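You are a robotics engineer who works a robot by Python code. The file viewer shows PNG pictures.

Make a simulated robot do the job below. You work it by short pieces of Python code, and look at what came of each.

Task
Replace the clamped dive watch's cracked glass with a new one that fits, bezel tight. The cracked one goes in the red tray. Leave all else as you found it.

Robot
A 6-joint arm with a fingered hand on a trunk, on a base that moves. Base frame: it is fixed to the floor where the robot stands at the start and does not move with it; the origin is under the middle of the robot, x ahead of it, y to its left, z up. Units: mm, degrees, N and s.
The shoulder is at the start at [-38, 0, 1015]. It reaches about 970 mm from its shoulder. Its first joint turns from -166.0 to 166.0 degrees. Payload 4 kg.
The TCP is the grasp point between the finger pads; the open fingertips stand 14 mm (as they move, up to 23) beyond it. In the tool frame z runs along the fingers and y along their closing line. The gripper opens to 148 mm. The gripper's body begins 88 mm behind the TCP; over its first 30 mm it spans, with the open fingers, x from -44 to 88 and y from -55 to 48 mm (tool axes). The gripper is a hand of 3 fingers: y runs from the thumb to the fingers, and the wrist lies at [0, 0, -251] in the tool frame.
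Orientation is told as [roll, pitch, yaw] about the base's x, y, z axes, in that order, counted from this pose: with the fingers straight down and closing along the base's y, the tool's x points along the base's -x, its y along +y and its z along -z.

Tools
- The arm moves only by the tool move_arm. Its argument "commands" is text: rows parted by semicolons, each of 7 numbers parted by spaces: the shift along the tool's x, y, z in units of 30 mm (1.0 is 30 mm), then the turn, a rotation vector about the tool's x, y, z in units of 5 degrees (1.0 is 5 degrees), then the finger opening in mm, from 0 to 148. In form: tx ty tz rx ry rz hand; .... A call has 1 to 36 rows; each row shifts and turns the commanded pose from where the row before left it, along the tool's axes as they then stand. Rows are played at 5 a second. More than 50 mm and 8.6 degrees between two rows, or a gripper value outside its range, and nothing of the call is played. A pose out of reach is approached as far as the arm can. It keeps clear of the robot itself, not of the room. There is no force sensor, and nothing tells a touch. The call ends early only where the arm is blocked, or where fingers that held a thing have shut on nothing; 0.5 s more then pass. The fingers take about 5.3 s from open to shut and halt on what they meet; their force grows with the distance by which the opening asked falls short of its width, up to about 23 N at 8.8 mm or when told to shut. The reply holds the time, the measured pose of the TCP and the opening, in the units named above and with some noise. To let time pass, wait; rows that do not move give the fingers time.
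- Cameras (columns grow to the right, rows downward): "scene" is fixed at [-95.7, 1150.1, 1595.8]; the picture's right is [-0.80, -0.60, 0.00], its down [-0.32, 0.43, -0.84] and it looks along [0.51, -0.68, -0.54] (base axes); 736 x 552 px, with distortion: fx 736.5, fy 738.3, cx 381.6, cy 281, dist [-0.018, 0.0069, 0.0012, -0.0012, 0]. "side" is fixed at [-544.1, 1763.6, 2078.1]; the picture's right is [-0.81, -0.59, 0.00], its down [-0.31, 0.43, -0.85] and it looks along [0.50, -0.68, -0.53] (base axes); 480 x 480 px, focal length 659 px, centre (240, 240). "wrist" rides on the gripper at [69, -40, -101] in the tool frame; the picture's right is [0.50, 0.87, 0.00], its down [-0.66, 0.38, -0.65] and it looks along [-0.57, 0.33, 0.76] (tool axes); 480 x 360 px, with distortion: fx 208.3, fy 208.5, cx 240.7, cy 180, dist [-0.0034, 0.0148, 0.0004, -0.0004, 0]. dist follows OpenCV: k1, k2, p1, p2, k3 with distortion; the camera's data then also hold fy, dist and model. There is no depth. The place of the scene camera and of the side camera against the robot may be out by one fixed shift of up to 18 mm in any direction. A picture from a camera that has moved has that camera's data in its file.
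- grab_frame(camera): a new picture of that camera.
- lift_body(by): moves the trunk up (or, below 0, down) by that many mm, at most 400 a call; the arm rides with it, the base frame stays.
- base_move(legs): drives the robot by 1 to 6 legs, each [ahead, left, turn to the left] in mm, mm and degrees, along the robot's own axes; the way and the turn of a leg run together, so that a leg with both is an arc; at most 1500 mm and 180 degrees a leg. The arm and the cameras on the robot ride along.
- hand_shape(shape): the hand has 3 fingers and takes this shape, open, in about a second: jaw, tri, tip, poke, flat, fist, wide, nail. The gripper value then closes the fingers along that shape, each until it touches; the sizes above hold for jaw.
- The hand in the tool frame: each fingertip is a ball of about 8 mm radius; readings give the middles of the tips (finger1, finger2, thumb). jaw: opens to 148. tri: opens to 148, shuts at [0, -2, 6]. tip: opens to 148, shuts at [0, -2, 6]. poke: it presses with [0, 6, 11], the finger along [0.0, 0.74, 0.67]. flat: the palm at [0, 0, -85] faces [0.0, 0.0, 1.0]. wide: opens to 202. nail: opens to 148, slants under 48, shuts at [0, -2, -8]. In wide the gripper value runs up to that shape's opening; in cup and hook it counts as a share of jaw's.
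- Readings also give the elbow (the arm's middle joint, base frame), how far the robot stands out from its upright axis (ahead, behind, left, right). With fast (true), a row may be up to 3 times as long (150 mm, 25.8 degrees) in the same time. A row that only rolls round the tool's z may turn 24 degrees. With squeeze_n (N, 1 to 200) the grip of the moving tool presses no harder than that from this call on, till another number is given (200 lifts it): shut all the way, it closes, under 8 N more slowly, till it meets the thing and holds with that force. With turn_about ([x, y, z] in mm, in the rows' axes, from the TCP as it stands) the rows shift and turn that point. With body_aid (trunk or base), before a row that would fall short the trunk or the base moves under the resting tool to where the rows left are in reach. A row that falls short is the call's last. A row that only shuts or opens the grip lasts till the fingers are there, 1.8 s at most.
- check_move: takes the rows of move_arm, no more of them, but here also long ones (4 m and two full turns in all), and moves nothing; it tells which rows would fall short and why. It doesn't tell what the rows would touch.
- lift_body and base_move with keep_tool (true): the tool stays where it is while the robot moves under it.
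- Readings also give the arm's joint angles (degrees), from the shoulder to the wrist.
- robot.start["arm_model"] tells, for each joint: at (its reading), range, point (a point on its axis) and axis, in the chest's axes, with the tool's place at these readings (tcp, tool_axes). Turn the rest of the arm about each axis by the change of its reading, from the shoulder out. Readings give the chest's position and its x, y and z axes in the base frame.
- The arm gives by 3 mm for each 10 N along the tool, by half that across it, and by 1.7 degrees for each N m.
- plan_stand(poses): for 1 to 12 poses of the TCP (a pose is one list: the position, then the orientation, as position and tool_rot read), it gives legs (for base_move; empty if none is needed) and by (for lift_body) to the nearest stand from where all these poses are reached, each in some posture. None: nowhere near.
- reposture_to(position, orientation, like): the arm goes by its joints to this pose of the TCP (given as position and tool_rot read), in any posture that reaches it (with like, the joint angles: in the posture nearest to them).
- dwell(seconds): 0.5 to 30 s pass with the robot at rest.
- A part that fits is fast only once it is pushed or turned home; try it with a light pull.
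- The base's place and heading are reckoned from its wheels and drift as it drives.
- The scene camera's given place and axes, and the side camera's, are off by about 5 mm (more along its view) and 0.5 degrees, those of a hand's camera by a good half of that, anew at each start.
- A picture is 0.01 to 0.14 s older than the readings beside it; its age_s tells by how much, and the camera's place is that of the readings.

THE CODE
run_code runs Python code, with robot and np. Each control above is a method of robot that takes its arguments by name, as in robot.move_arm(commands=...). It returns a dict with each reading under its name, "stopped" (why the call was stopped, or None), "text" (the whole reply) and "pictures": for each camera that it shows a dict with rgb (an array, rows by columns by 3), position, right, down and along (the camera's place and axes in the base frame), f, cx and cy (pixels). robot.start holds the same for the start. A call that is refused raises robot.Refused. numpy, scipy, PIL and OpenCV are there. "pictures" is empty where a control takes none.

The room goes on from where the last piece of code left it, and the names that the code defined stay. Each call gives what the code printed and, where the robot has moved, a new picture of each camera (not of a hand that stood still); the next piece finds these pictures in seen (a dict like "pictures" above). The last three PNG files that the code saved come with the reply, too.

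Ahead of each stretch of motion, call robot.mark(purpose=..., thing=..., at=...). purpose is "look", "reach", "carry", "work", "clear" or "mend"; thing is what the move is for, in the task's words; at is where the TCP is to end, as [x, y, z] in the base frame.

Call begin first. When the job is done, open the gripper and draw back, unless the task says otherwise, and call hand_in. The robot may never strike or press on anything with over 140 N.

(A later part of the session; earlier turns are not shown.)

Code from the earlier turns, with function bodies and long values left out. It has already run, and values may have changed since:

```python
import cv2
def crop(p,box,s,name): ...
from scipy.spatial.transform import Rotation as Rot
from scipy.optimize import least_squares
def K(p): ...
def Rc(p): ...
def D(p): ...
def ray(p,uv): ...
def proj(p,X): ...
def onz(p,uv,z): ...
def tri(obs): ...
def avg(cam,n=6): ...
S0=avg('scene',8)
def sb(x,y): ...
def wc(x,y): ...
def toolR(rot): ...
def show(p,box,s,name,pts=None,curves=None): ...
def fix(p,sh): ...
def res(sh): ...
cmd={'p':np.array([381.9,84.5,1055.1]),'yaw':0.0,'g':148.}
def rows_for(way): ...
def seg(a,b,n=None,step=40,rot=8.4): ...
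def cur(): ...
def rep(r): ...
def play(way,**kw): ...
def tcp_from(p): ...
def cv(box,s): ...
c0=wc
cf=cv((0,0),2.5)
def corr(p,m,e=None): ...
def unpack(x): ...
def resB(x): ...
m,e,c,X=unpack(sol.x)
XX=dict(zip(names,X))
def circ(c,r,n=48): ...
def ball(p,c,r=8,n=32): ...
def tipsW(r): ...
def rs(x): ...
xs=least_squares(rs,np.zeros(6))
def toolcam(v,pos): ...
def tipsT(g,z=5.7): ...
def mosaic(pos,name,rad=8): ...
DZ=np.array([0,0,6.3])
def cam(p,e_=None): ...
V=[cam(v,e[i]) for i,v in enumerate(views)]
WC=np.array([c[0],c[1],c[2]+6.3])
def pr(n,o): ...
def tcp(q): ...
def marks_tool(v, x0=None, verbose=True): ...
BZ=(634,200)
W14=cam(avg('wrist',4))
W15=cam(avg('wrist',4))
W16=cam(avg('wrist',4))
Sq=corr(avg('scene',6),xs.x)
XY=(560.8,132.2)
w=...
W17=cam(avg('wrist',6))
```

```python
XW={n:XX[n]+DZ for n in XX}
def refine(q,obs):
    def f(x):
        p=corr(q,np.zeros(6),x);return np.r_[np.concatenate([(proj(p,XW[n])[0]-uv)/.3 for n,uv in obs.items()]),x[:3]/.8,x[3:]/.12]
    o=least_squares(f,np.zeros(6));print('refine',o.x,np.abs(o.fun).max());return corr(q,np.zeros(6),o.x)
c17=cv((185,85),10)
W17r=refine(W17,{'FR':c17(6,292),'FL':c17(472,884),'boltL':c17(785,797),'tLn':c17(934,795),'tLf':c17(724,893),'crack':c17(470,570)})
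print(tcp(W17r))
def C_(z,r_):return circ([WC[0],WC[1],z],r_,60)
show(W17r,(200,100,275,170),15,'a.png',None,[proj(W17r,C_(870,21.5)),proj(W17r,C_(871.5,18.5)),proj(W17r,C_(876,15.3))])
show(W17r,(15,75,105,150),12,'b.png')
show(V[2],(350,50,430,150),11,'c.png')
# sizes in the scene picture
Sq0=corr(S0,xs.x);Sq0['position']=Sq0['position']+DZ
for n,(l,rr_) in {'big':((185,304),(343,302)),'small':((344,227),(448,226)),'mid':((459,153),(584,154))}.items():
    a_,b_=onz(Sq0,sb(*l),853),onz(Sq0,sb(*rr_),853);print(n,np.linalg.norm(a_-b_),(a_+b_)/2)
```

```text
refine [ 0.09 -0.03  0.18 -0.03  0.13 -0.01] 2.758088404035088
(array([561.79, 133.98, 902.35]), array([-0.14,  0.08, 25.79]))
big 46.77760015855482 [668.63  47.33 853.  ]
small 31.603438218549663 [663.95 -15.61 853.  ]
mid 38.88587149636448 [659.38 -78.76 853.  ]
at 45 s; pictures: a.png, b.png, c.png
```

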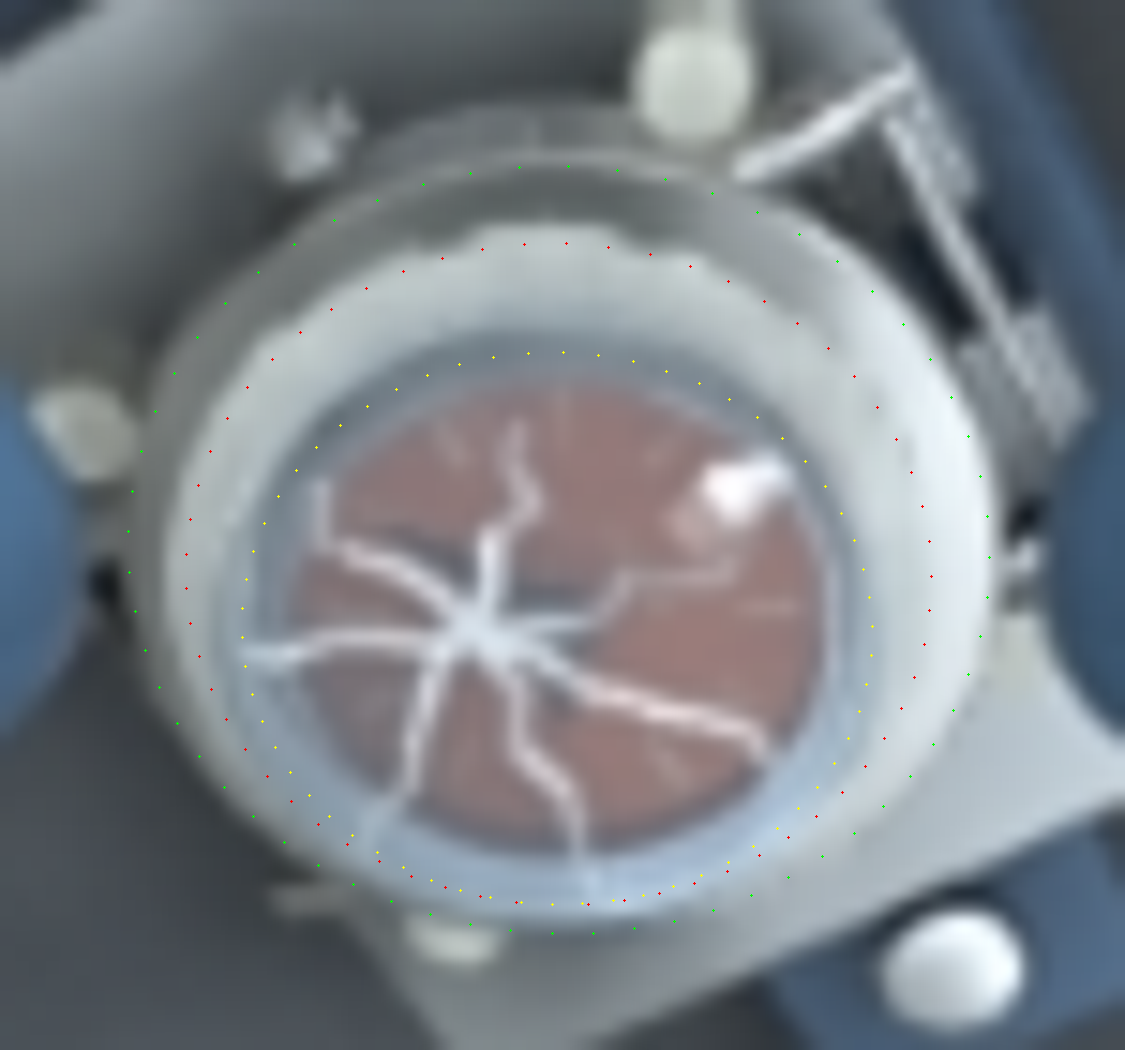

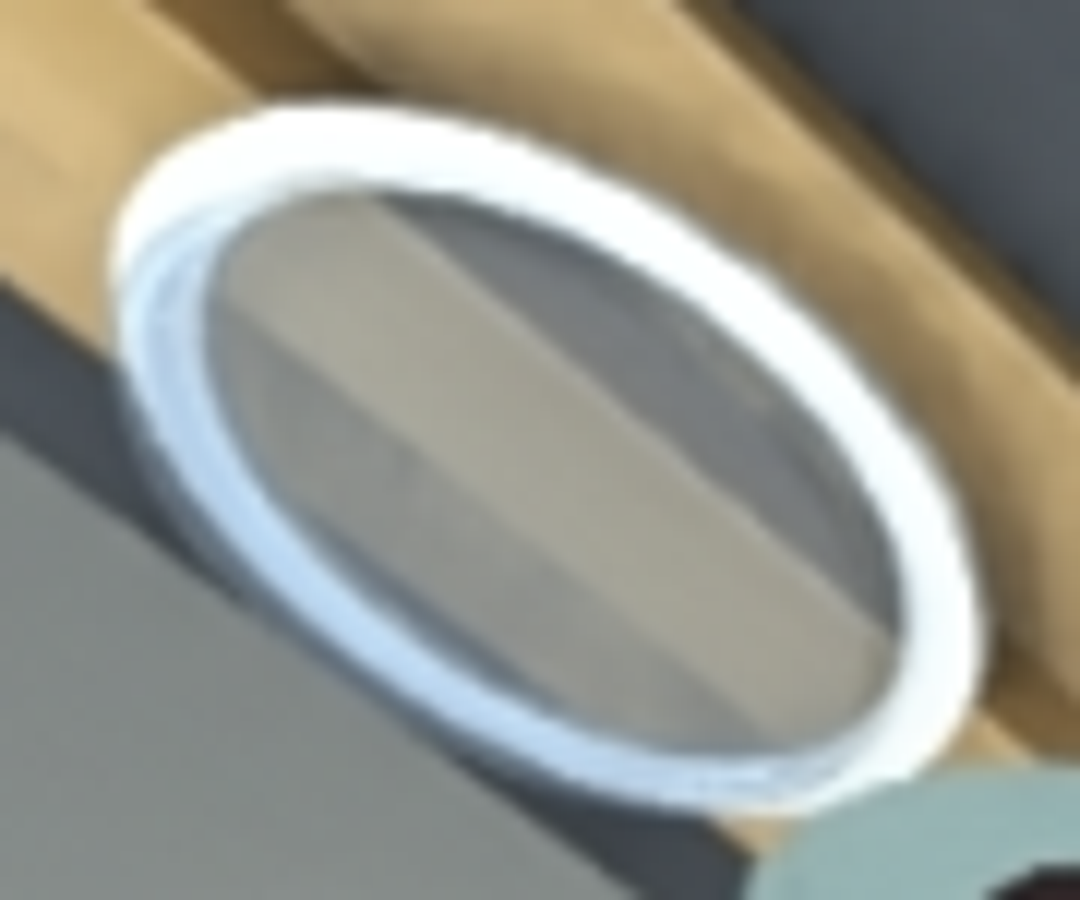

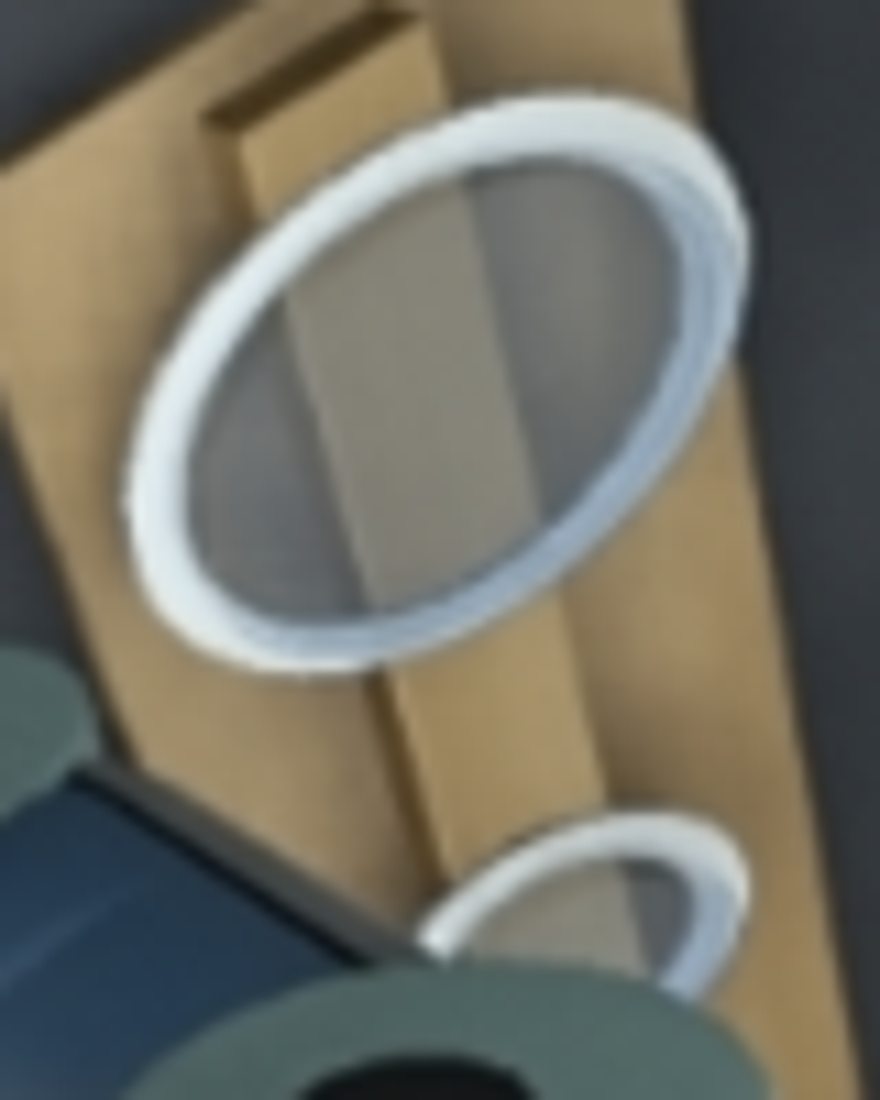

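```python
cb=cv((15,75),12);cc=cv((350,50),11)
def cdist(p,ctr,r_,uvs):
    Q=proj(p,circ(ctr,r_,720));return [np.min(np.linalg.norm(Q-np.array(uv),axis=1))*(1 if cv2.pointPolygonTest(Q.astype(np.float32),tuple(map(float,uv)),False)<0 else -1) for uv in uvs]
E={'ob':[(W17r,[cb(*a) for a in [(200,128),(330,98),(480,122),(620,185),(770,290),(900,430),(965,545)]]),(V[2],[cc(*a) for a in [(127,490),(160,360),(260,225),(400,128),(560,90),(660,106)]])],
 'ot':[(W17r,[cb(*a) for a in [(118,320),(170,470),(260,585),(400,695),(560,775),(720,808)]]),(V[2],[cc(*a) for a in [(742,300),(690,435),(590,555),(470,635),(330,673)]])],
 'ib':[(W17r,[cb(*a) for a in [(205,340),(250,470),(350,595),(480,692),(620,750)]]),(V[2],[cc(*a) for a in [(680,290),(640,415),(540,530),(430,600),(320,625)]])],
 'it':[(W17r,[cb(*a) for a in [(400,190),(550,228),(700,325),(830,460),(890,570)]]),(V[2],[cc(*a) for a in [(188,480),(225,365),(330,250),(450,178),(560,157)]])],
 'dome':[(W17r,[cb(*a) for a in [(125,440),(170,525),(250,615),(380,712),(520,785)]])]}
def fg(x):
    cx_,cy_,z0,R_,h,Ri,H=x;r=[]
    for k,(rr_,z) in {'ob':(R_,z0),'ot':(R_,z0+h),'ib':(Ri,z0),'it':(Ri,z0+h),'dome':(R_-3.2,z0+H)}.items():
        for p,uvs in E[k]: r+=cdist(p,[cx_,cy_,z],rr_,uvs)
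    return r
o=least_squares(fg,[668,48,852,23,2,19,6],diff_step=1e-4,x_scale=1);print(o.x,np.std(o.fun))
ca=cv((200,100),15)
print('flange near', [np.linalg.norm(onz(W17r,ca(*a),870)[:2]-WC[:2]).round(1) for a in [(550,222),(380,262),(240,360),(165,570),(800,330)]])
for z in (874,875,876,877): print('dome far',z,[np.linalg.norm(onz(W17r,ca(*a),z)[:2]-WC[:2]).round(1) for a in [(560,922),(400,885),(720,885),(215,640),(893,640)]])
for z in (868,869,870): print('case',z,[np.linalg.norm(onz(W17r,ca(*a),z)[:2]-WC[:2]).round(1) for a in [(560,155),(117,560),(997,540),(200,800),(900,790)]])
```

```text
[666.7   49.49 855.16  23.41   0.32  18.67   5.4 ] 0.3958041801173365
flange near [np.float64(18.9), np.float64(18.8), np.float64(19.3), np.float64(19.7), np.float64(17.8)]
dome far 874 [np.float64(17.8), np.float64(17.7), np.float64(17.5), np.float64(17.0), np.float64(16.5)]
dome far 875 [np.float64(17.1), np.float64(17.0), np.float64(16.9), np.float64(16.8), np.float64(16.4)]
dome far 876 [np.float64(16.4), np.float64(16.4), np.float64(16.3), np.float64(16.7), np.float64(16.3)]
dome far 877 [np.float64(15.7), np.float64(15.7), np.float64(15.7), np.float64(16.5), np.float64(16.2)]
case 868 [np.float64(21.2), np.float64(22.4), np.float64(22.0), np.float64(24.1), np.float64(22.5)]
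case 869 [np.float64(21.6), np.float64(22.2), np.float64(21.9), np.float64(23.6), np.float64(22.0)]
case 870 [np.float64(22.0), np.float64(22.1), np.float64(21.9), np.float64(23.1), np.float64(21.5)]
at 45 s; pictures: none, as the robot has not moved
```

```python
XY=(560.8,131.9)
w=[((*XY,892),26,44),((*XY,883.6),26,44),((*XY,883.6),26,44),((*XY,883.6),26,0),((*XY,883.6),26,0)]
r=play(w,squeeze_n=7)
W18=cam(avg('wrist',5));print(tcp(W18))
show(W18,(175,95,305,205),8,'a.png',proj(W18,X+DZ))
show(avg('scene',4),(385,200,475,290),10,'b.png')
```

```text
t 47.6 stop None pos [560.4, 133.3, 884.4] rot [-0.2, 0.0, 25.9] grip 28.4 j [-13.3, 33.6, 0.0, 72.4, -2.9, 63.3, -101.6] tips [[20.4, 13.0, 6.3], [-18.7, 11.6, 5.9], [0.1, -20.5, 5.1]] | cmd [560.8 131.9 883.6] 26
(array([563.63, 133.69, 885.51]), array([-0.08, -0.  , 25.94]))
at 48 s; pictures: scene, wrist, side, a.png, b.png
```

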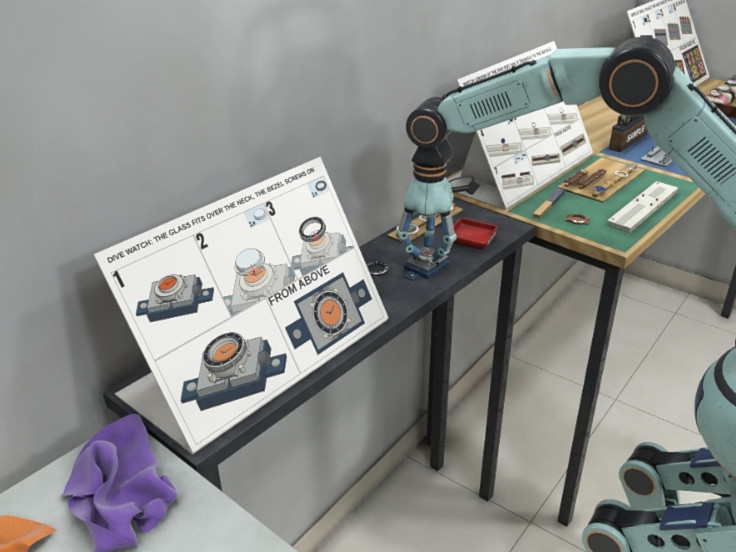

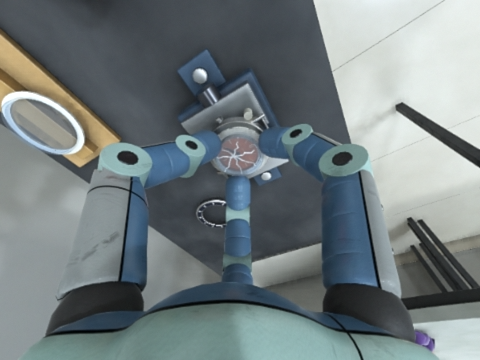

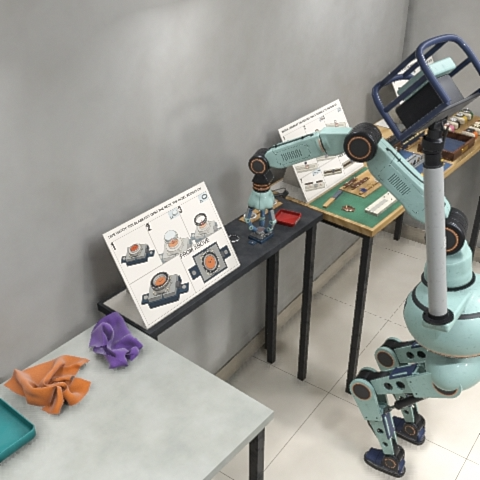

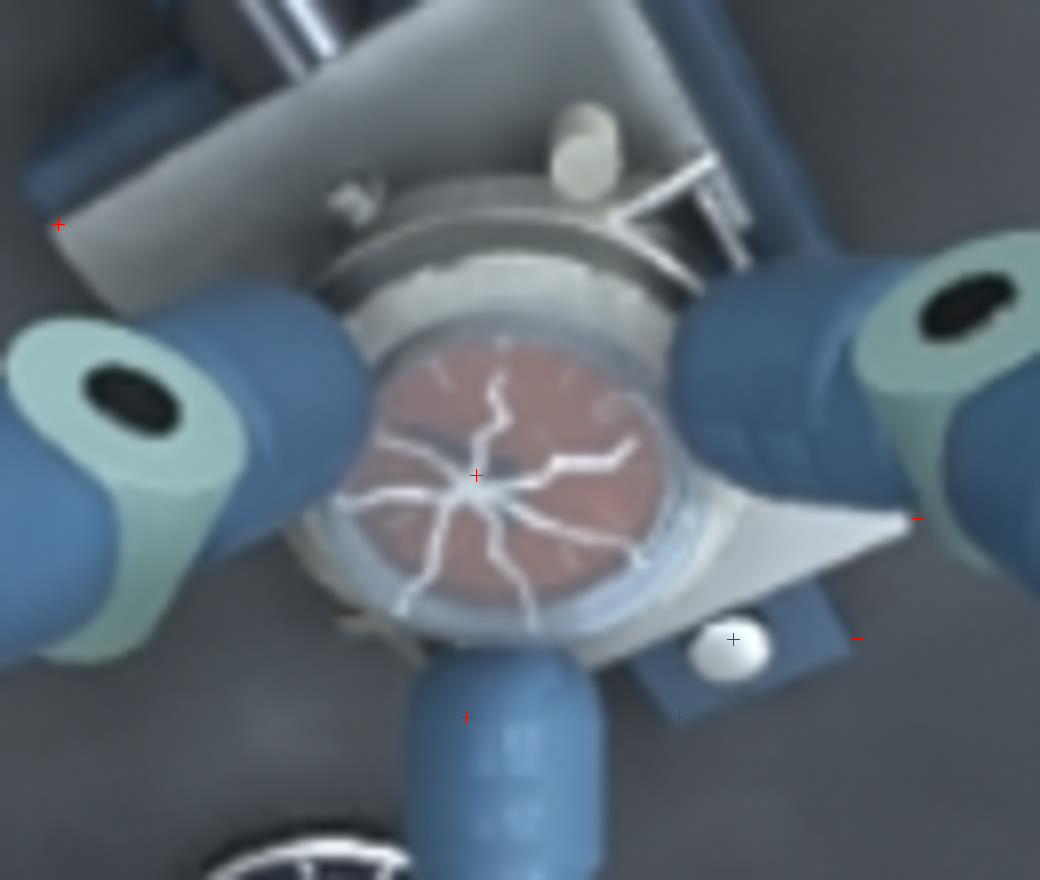

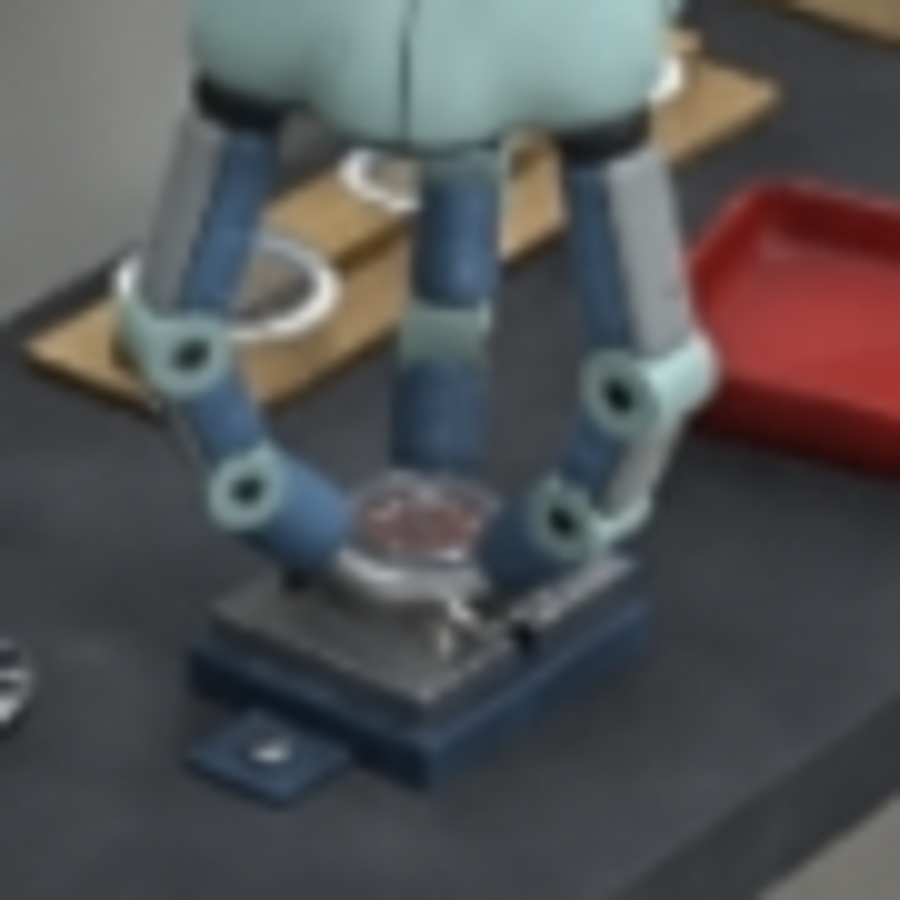

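```python
tr=[tri([(V[0],c0(*a)),(V[1],cf(*b)),(V[2],cf(*c_))]) for a,b,c_ in [((428,165),(492,365),(677,468)),((398,408),(608,424),(792,370))]]
print(tr)
T4=np.array([onz(V[1],cf(*a),858) for a in [(492,365),(608,424),(552,505),(440,460)]]);print(T4,T4.mean(0))
TR=T4.mean(0)[:2]
robot.mark(purpose='carry',thing='cracked glass',at=[float(TR[0]),float(TR[1]),859])
r=play([((*XY,886),26,0),((*XY,890),26,0),((*XY,897),26,0),((*XY,906),26,0)])
W19=cam(avg('wrist',5));print(tcp(W19))
show(W19,(175,85,305,195),8,'a.png',proj(W19,X+DZ))
show(avg('scene',4),(385,200,475,290),10,'b.png')
```

```text
[(array([506.53,  11.65, 849.81]), [0.9, 1.0, 1.3]), (array([584.63,  27.11, 853.87]), [1.1, 2.1, 2.5])]
[[505.41  17.76 858.  ]
 [582.38  27.25 858.  ]
 [598.3  -52.97 858.  ]
 [517.27 -65.03 858.  ]] [550.84 -18.25 858.  ]
t 48.9 stop stopped in row 4: the held thing left the tool; the commanded pose is now the measured one pos [561.3, 133.5, 906.7] rot [-0.2, 0.0, 25.9] grip 12.0 j [-13.3, 32.2, 0.0, 71.0, -2.9, 66.0, -101.6] tips [[13.6, 7.5, 6.0], [-13.5, 7.2, 6.5], [-0.4, -13.1, 6.3]] | cmd [560.8 131.9 906. ] 26
(array([562.71, 132.83, 907.07]), array([-0.  , -0.01, 25.81]))
at 49 s; pictures: scene, wrist, side, a.png, b.png
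```

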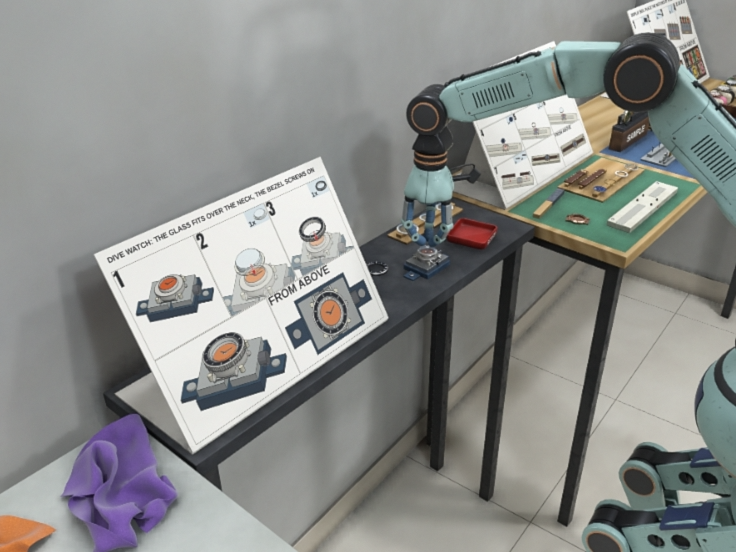

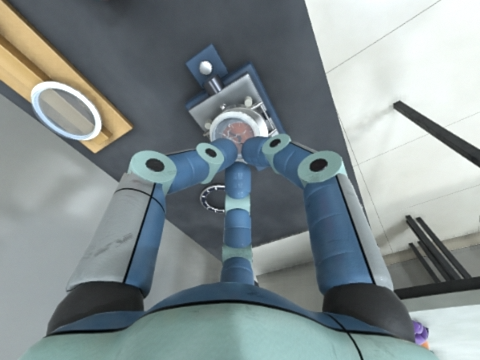

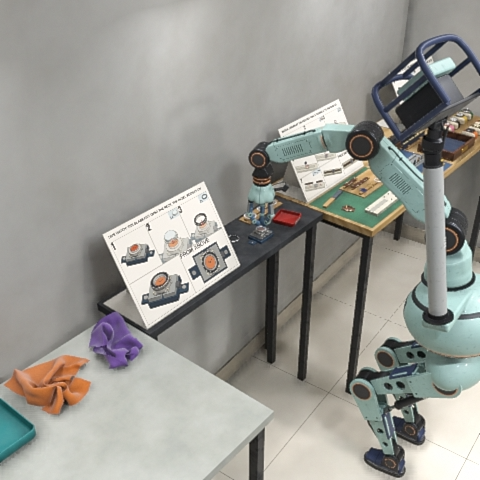

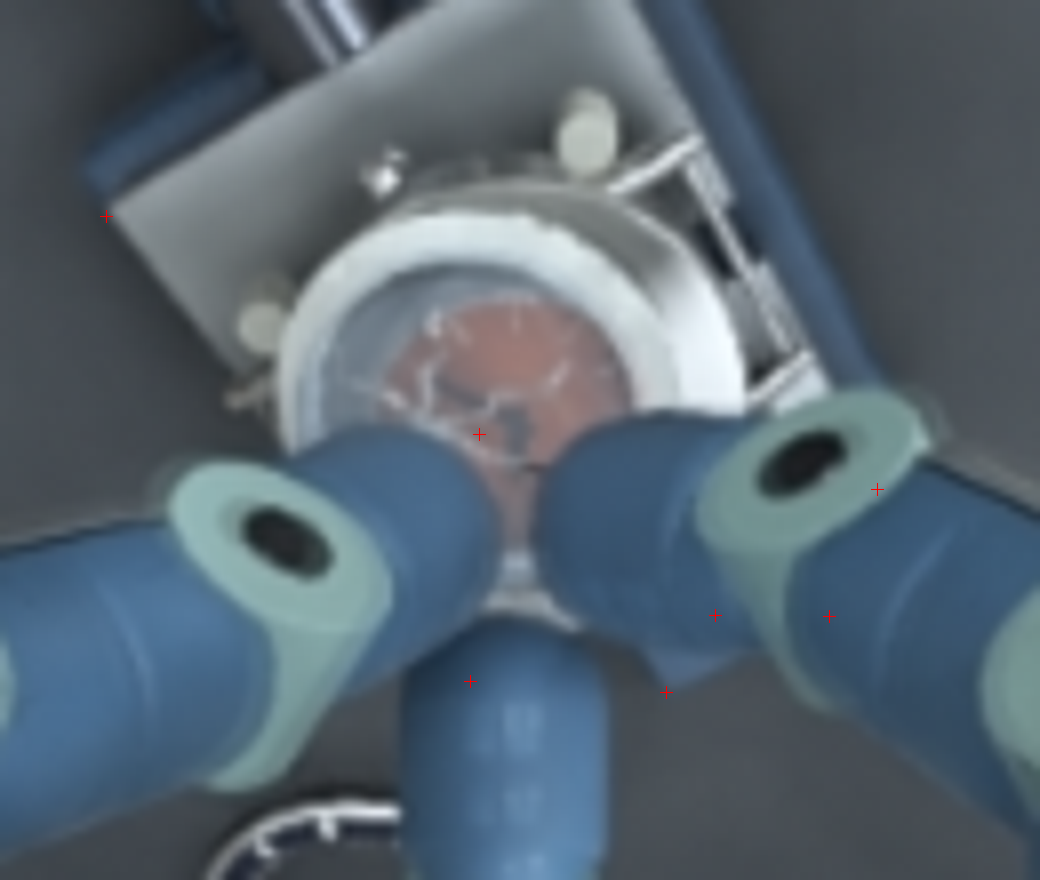

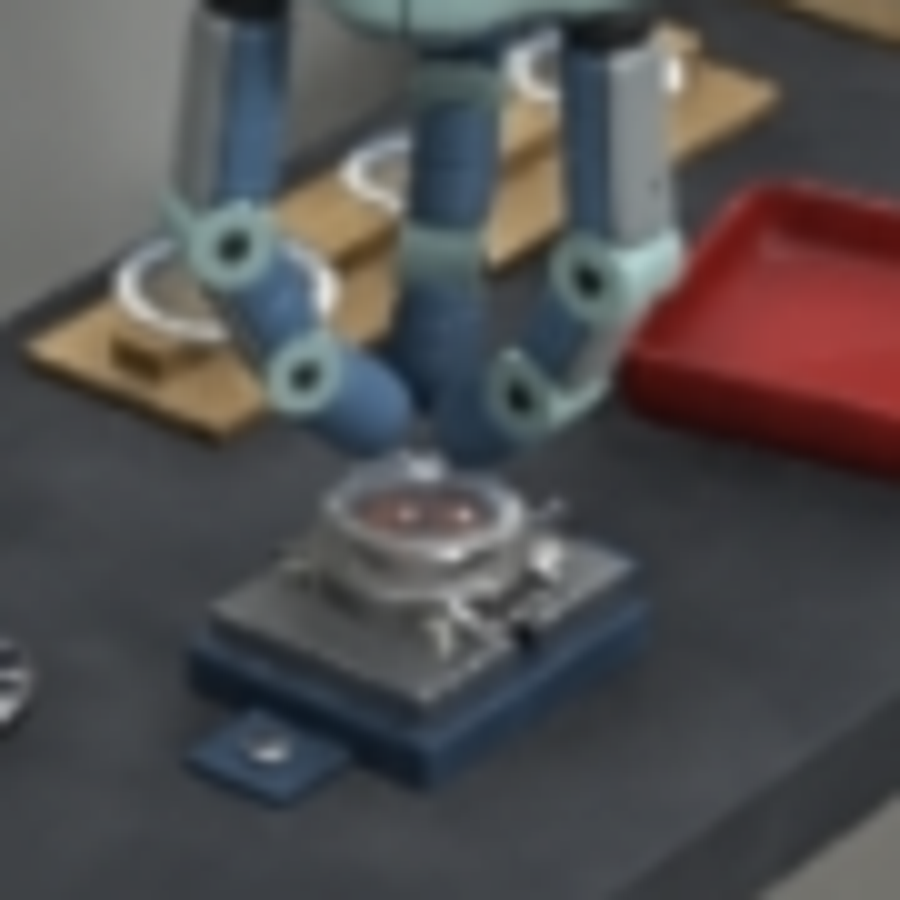

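```python
cmd['p']=np.array([561.0,132.0,906.6])
robot.mark(purpose='mend',thing='cracked glass',at=[563,128,884])
r=play([(cmd['p'],26,52)])
W20=cam(avg('wrist',6));print(tcp(W20));S20=avg('scene',8)
show(W20,(185,85,295,185),10,'a.png',proj(W20,X+DZ))
show(S20,(400,230,455,285),16,'b.png')
```

```text
t 50.2 stop None pos [561.2, 133.5, 906.6] rot [-0.2, 0.0, 25.9] grip 50.5 j [-13.3, 32.2, 0.0, 71.0, -2.9, 66.0, -101.6] tips [[30.1, 16.6, 6.3], [-28.8, 17.6, 6.0], [-0.1, -34.0, 6.0]] | cmd [561.  132.  906.6] 26
(array([562.71, 132.83, 906.96]), array([-0.  , -0.  , 25.82]))
at 50 s; pictures: scene, wrist, side, a.png, b.png
```

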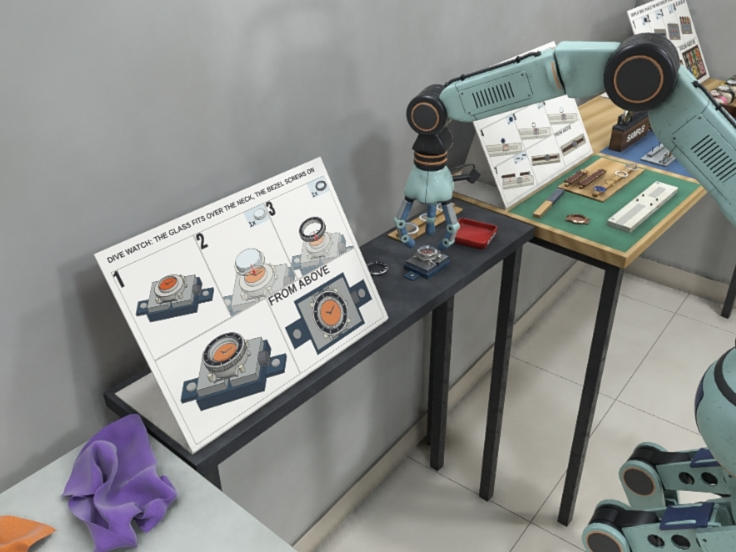

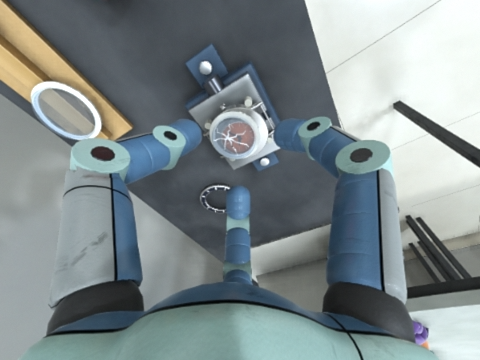

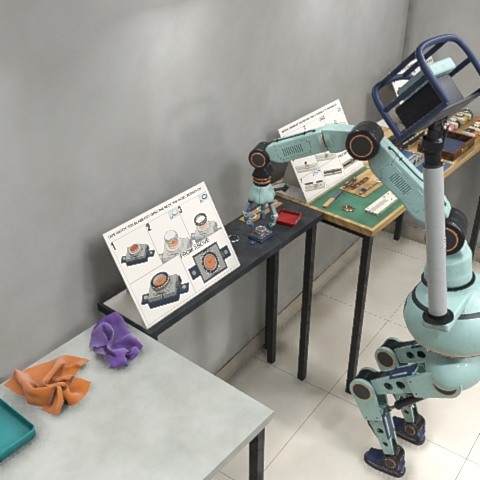

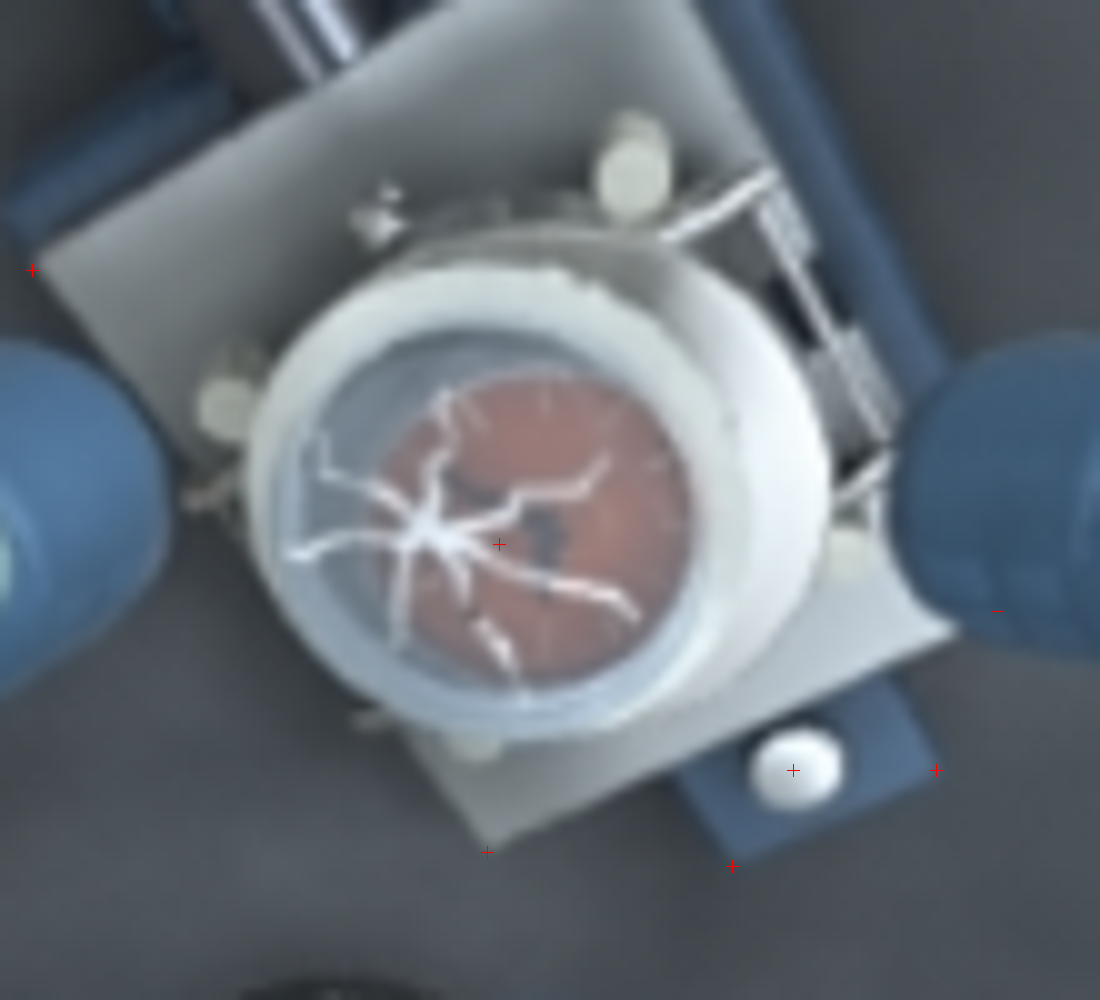

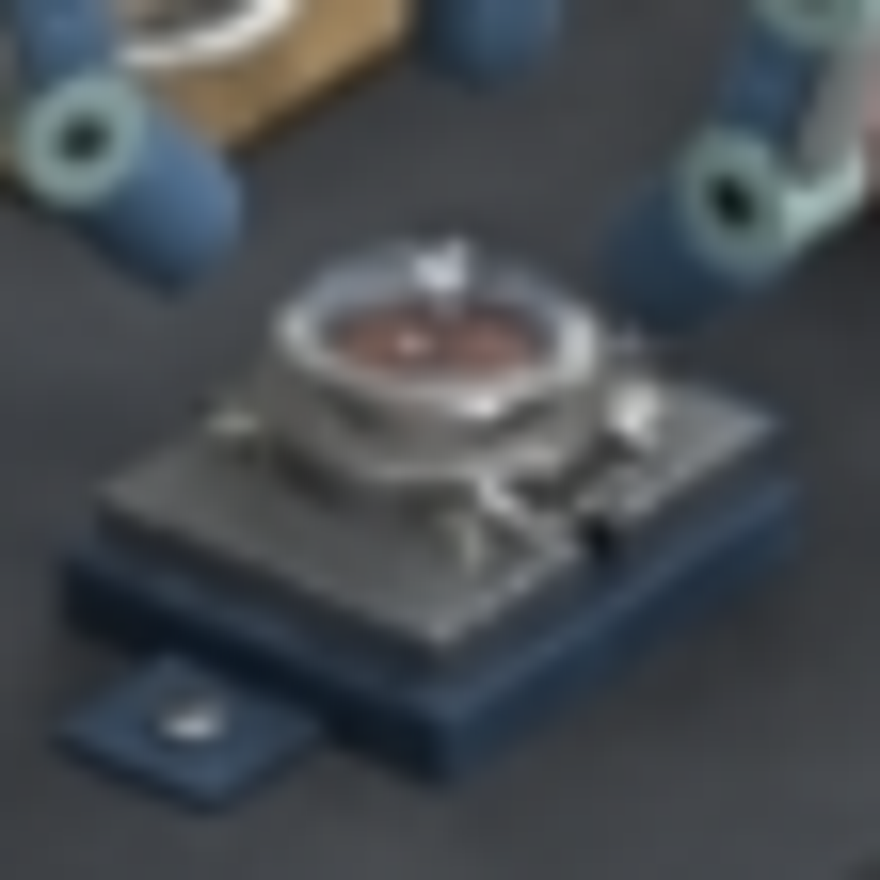

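```python
W20r=refine(W20,{'FR':c17(34,263),'FL':c17(494,853),'boltL':c17(798,769),'tLn':c17(943,769),'tLf':c17(738,866),'NL':c17(962,628)})
print(tcp(W20r))
def circ3(c_,r_,tl,n=360):
    a=np.linspace(0,2*np.pi,n,endpoint=False);P_=np.c_[r_*np.cos(a),r_*np.sin(a),0*a]
    return np.array(c_)+Rot.from_rotvec(np.radians([tl[0],tl[1],0])).apply(P_)
def cd3(p,Q3,uvs):
    Q=proj(p,Q3);out=[]
    for uv in uvs:
        d=Q-np.array(uv);i=np.argmin((d**2).sum(1));t=Q[(i+1)%len(Q)]-Q[i-1];t/=np.linalg.norm(t);out.append(t[0]*d[i][1]-t[1]*d[i][0])
    return out
cs=cv((400,230),16)
def scn(p):
    q=corr(p,xs.x);q['position']=q['position']+DZ;return q
S20q=scn(S20)
def refS(q,obs):
    def f(x):
        p=corr(q,np.zeros(6),np.r_[x,0,0,0]);return np.r_[np.concatenate([(proj(p,XW[n])[0]-uv)/.3 for n,uv in obs.items()]),x/3]
    o=least_squares(f,np.zeros(3));print(o.x,o.fun);return o.x
sS=refS(S20q,{'NL':cs(438,645),'FL':cs(90,497),'NR':cs(783,420),'boltL':cs(191,722)})
S20q['position']=S20q['position']+sS
print('crack',tri([(W20r,c17(432,533)),(S20q,cs(443,268))]),XW['crack'])
fl=[c17(*a) for a in [(243,480),(275,385),(360,293),(480,259),(600,287),(700,380),(748,500),(728,610),(640,712),(280,610)]]
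fs=[cs(*a) for a in [(274,328),(602,343),(440,412),(340,385),(540,400)]]
def ff(x): return np.r_[cd3(W20r,circ3(x[:3],19.3,x[3:]),fl),np.array(cd3(S20q,circ3(x[:3],19.3,x[3:]),fs))*.7,x[3:]/30]
o=least_squares(ff,[564,129,875,0,0]);print(o.x,o.fun);G=o.x
show(W20r,(200,100,275,170),14,'a.png',None,[proj(W20r,circ3(G[:3],19.3,G[3:],60)),proj(W20r,C_(870,22))])
show(S20q,(400,230,455,285),16,'b.png',None,[proj(S20q,circ3(G[:3],19.3,G[3:],60)),proj(S20q,C_(870,22))])
```

```text
refine [-0.91 -0.23  1.13 -0.03  0.11  0.13] 9.860217585860294
(array([561.99, 132.4 , 908.06]), array([-0.16, -0.07, 25.85]))
[ 0.51 -1.22 -1.12] [ 0.96 -0.83  2.14 -0.57 -1.66  1.97 -1.44 -0.51  0.17 -0.41 -0.37]
crack (array([566.16, 126.03, 880.54]), [0.6, 0.6]) [563.1  130.23 878.3 ]
[563.79 130.68 873.06   9.8    1.62] [-0.25  0.46  0.09 -0.24 -0.25  0.35 -0.03  0.15 -0.08  0.07 -0.22 -0.29
 -0.21  0.01  0.15  0.33  0.05]
at 50 s; pictures: a.png, b.png
```

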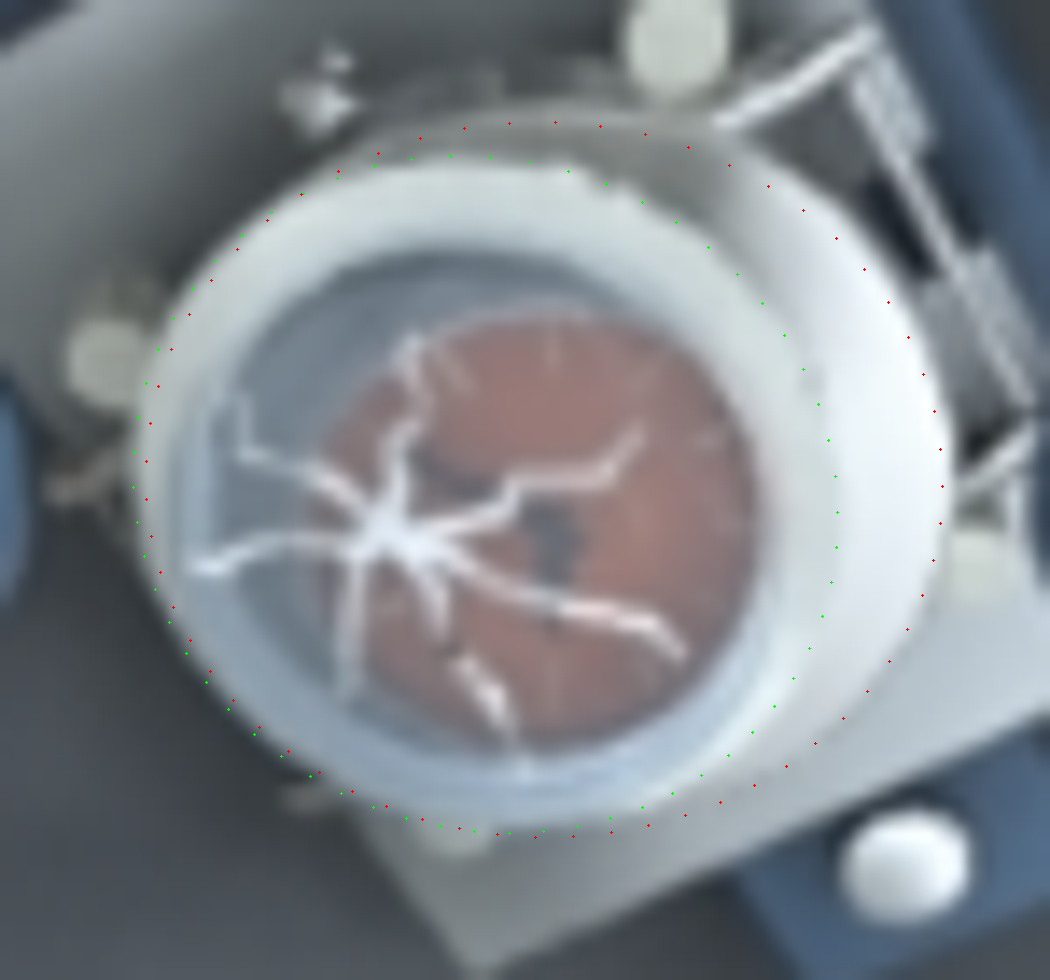

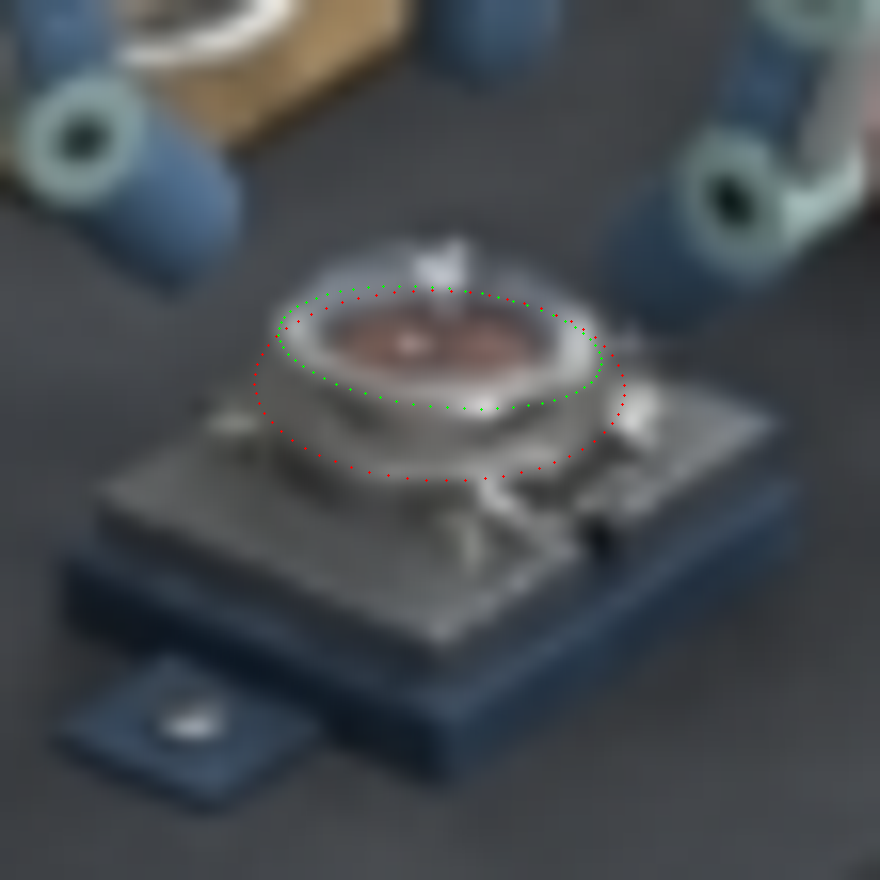

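```python
W20r=refine(W20,{'FR':c17(34,263),'FL':c17(494,853),'boltL':c17(798,769),'tLn':c17(943,769),'tLf':c17(738,866)})
print(tcp(W20r));o=least_squares(ff,[564,129,875,0,0]);print(o.x,tri([(W20r,c17(432,533)),(S20q,cs(443,268))]))
def O(o_): return np.array([o_,0,0],float) if np.isscalar(o_) else np.array(o_,float)
def TO(o_):
    o_=O(o_);return Rot.from_rotvec(np.radians([o_[1],o_[2],0])).as_matrix()@toolR([0,0,o_[0]])
def rows_for(way):
    p=cmd['p'].copy();T=TO(cmd['yaw']);out=[]
    for q,y,g in way:
        q=np.array(q,float);T2=TO(y);d=T.T@(q-p)/30;rv=np.degrees(Rot.from_matrix(T.T@T2).as_rotvec())/5
        out.append(' '.join('%.4f'%(round(v,4)+0.) for v in np.r_[d,rv])+' %.1f'%g);p=q;T=T2
    return '; '.join(out)
def seg(a,b,n=None,step=40,rot=8.4):
    pa,pb=np.array(a[0],float),np.array(b[0],float);oa,ob=O(a[1]),O(b[1])
    if n is None: n=int(max(1,np.ceil(np.linalg.norm(pb-pa)/step-1e-6),np.ceil(np.linalg.norm(ob-oa)/rot-1e-6)))
    return [(pa+(pb-pa)*i/n,oa+(ob-oa)*i/n,a[2]+(b[2]-a[2])*i/n) for i in range(1,n+1)]
def rep(r):
    print('t',r['clock'],'stop',r['stopped'],'pos',r['position'],'rot',r['tool_rot'],'grip',r['grip_width'],'j',r['joint angles'],'tips',r['fingertips'],'| cmd',cmd['p'],cmd['yaw'])
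off=tcp(W20r)[0]-cmd['p'];print('off',off)
ld=np.radians(-58);lowd=np.array([np.cos(ld),np.sin(ld),0]);ax=np.cross([0,0,1],lowd)*7
OG=np.array([-28,ax[0],ax[1]]);n_=-TO(OG)[:,2]
Pc=np.array([WC[0],WC[1],874.6])+lowd*5.0
TG=Pc+n_*6.0;print(TG,n_, TG+tipsT(35,6)@TO(OG).T)
off=np.array([0.9,1.0,0.5])
a=(TG-off+n_*12,OG,50)
r=play(seg(cur(),a)+seg(a,(TG-off,OG,50),2))
W21=cam(avg('wrist',6));print(tcp(W21));S21=avg('scene',5)
show(W21,(160,70,320,210),7,'a.png',proj(W21,X+DZ))
show(S21,(385,200,475,290),10,'b.png')
```

```text
refine [ 0.65  0.35 -0.57 -0.01  0.02  0.02] 0.8570424474235476
(array([563.39, 133.13, 906.38]), array([-0.04, -0.01, 25.82]))
[564.73 130.95 872.57   9.35   3.25] (array([566.53, 125.93, 880.55]), [0.3, 0.3])
off [ 2.39  1.13 -0.22]
[564.8  128.82 880.56] [ 0.06 -0.1   0.99] [[551.   150.9  877.71]
 [589.85 130.41 873.05]
 [552.39 107.   873.05]]
t 52.5 stop None pos [563.6, 127.9, 880.5] rot [3.7, 6.2, -27.7] grip 48.7 j [-9.9, 35.8, 0.0, 69.1, 5.2, 67.0, -54.3] tips [[28.5, 17.3, 6.0], [-27.8, 16.4, 6.1], [0.4, -32.7, 6.2]] | cmd [563.9  127.82 880.06] [-28.     5.94   3.71]
(array([563.01, 129.63, 881.57]), array([  3.77,   6.23, -27.71]))
at 52 s; pictures: scene, wrist, side, a.png, b.png
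```

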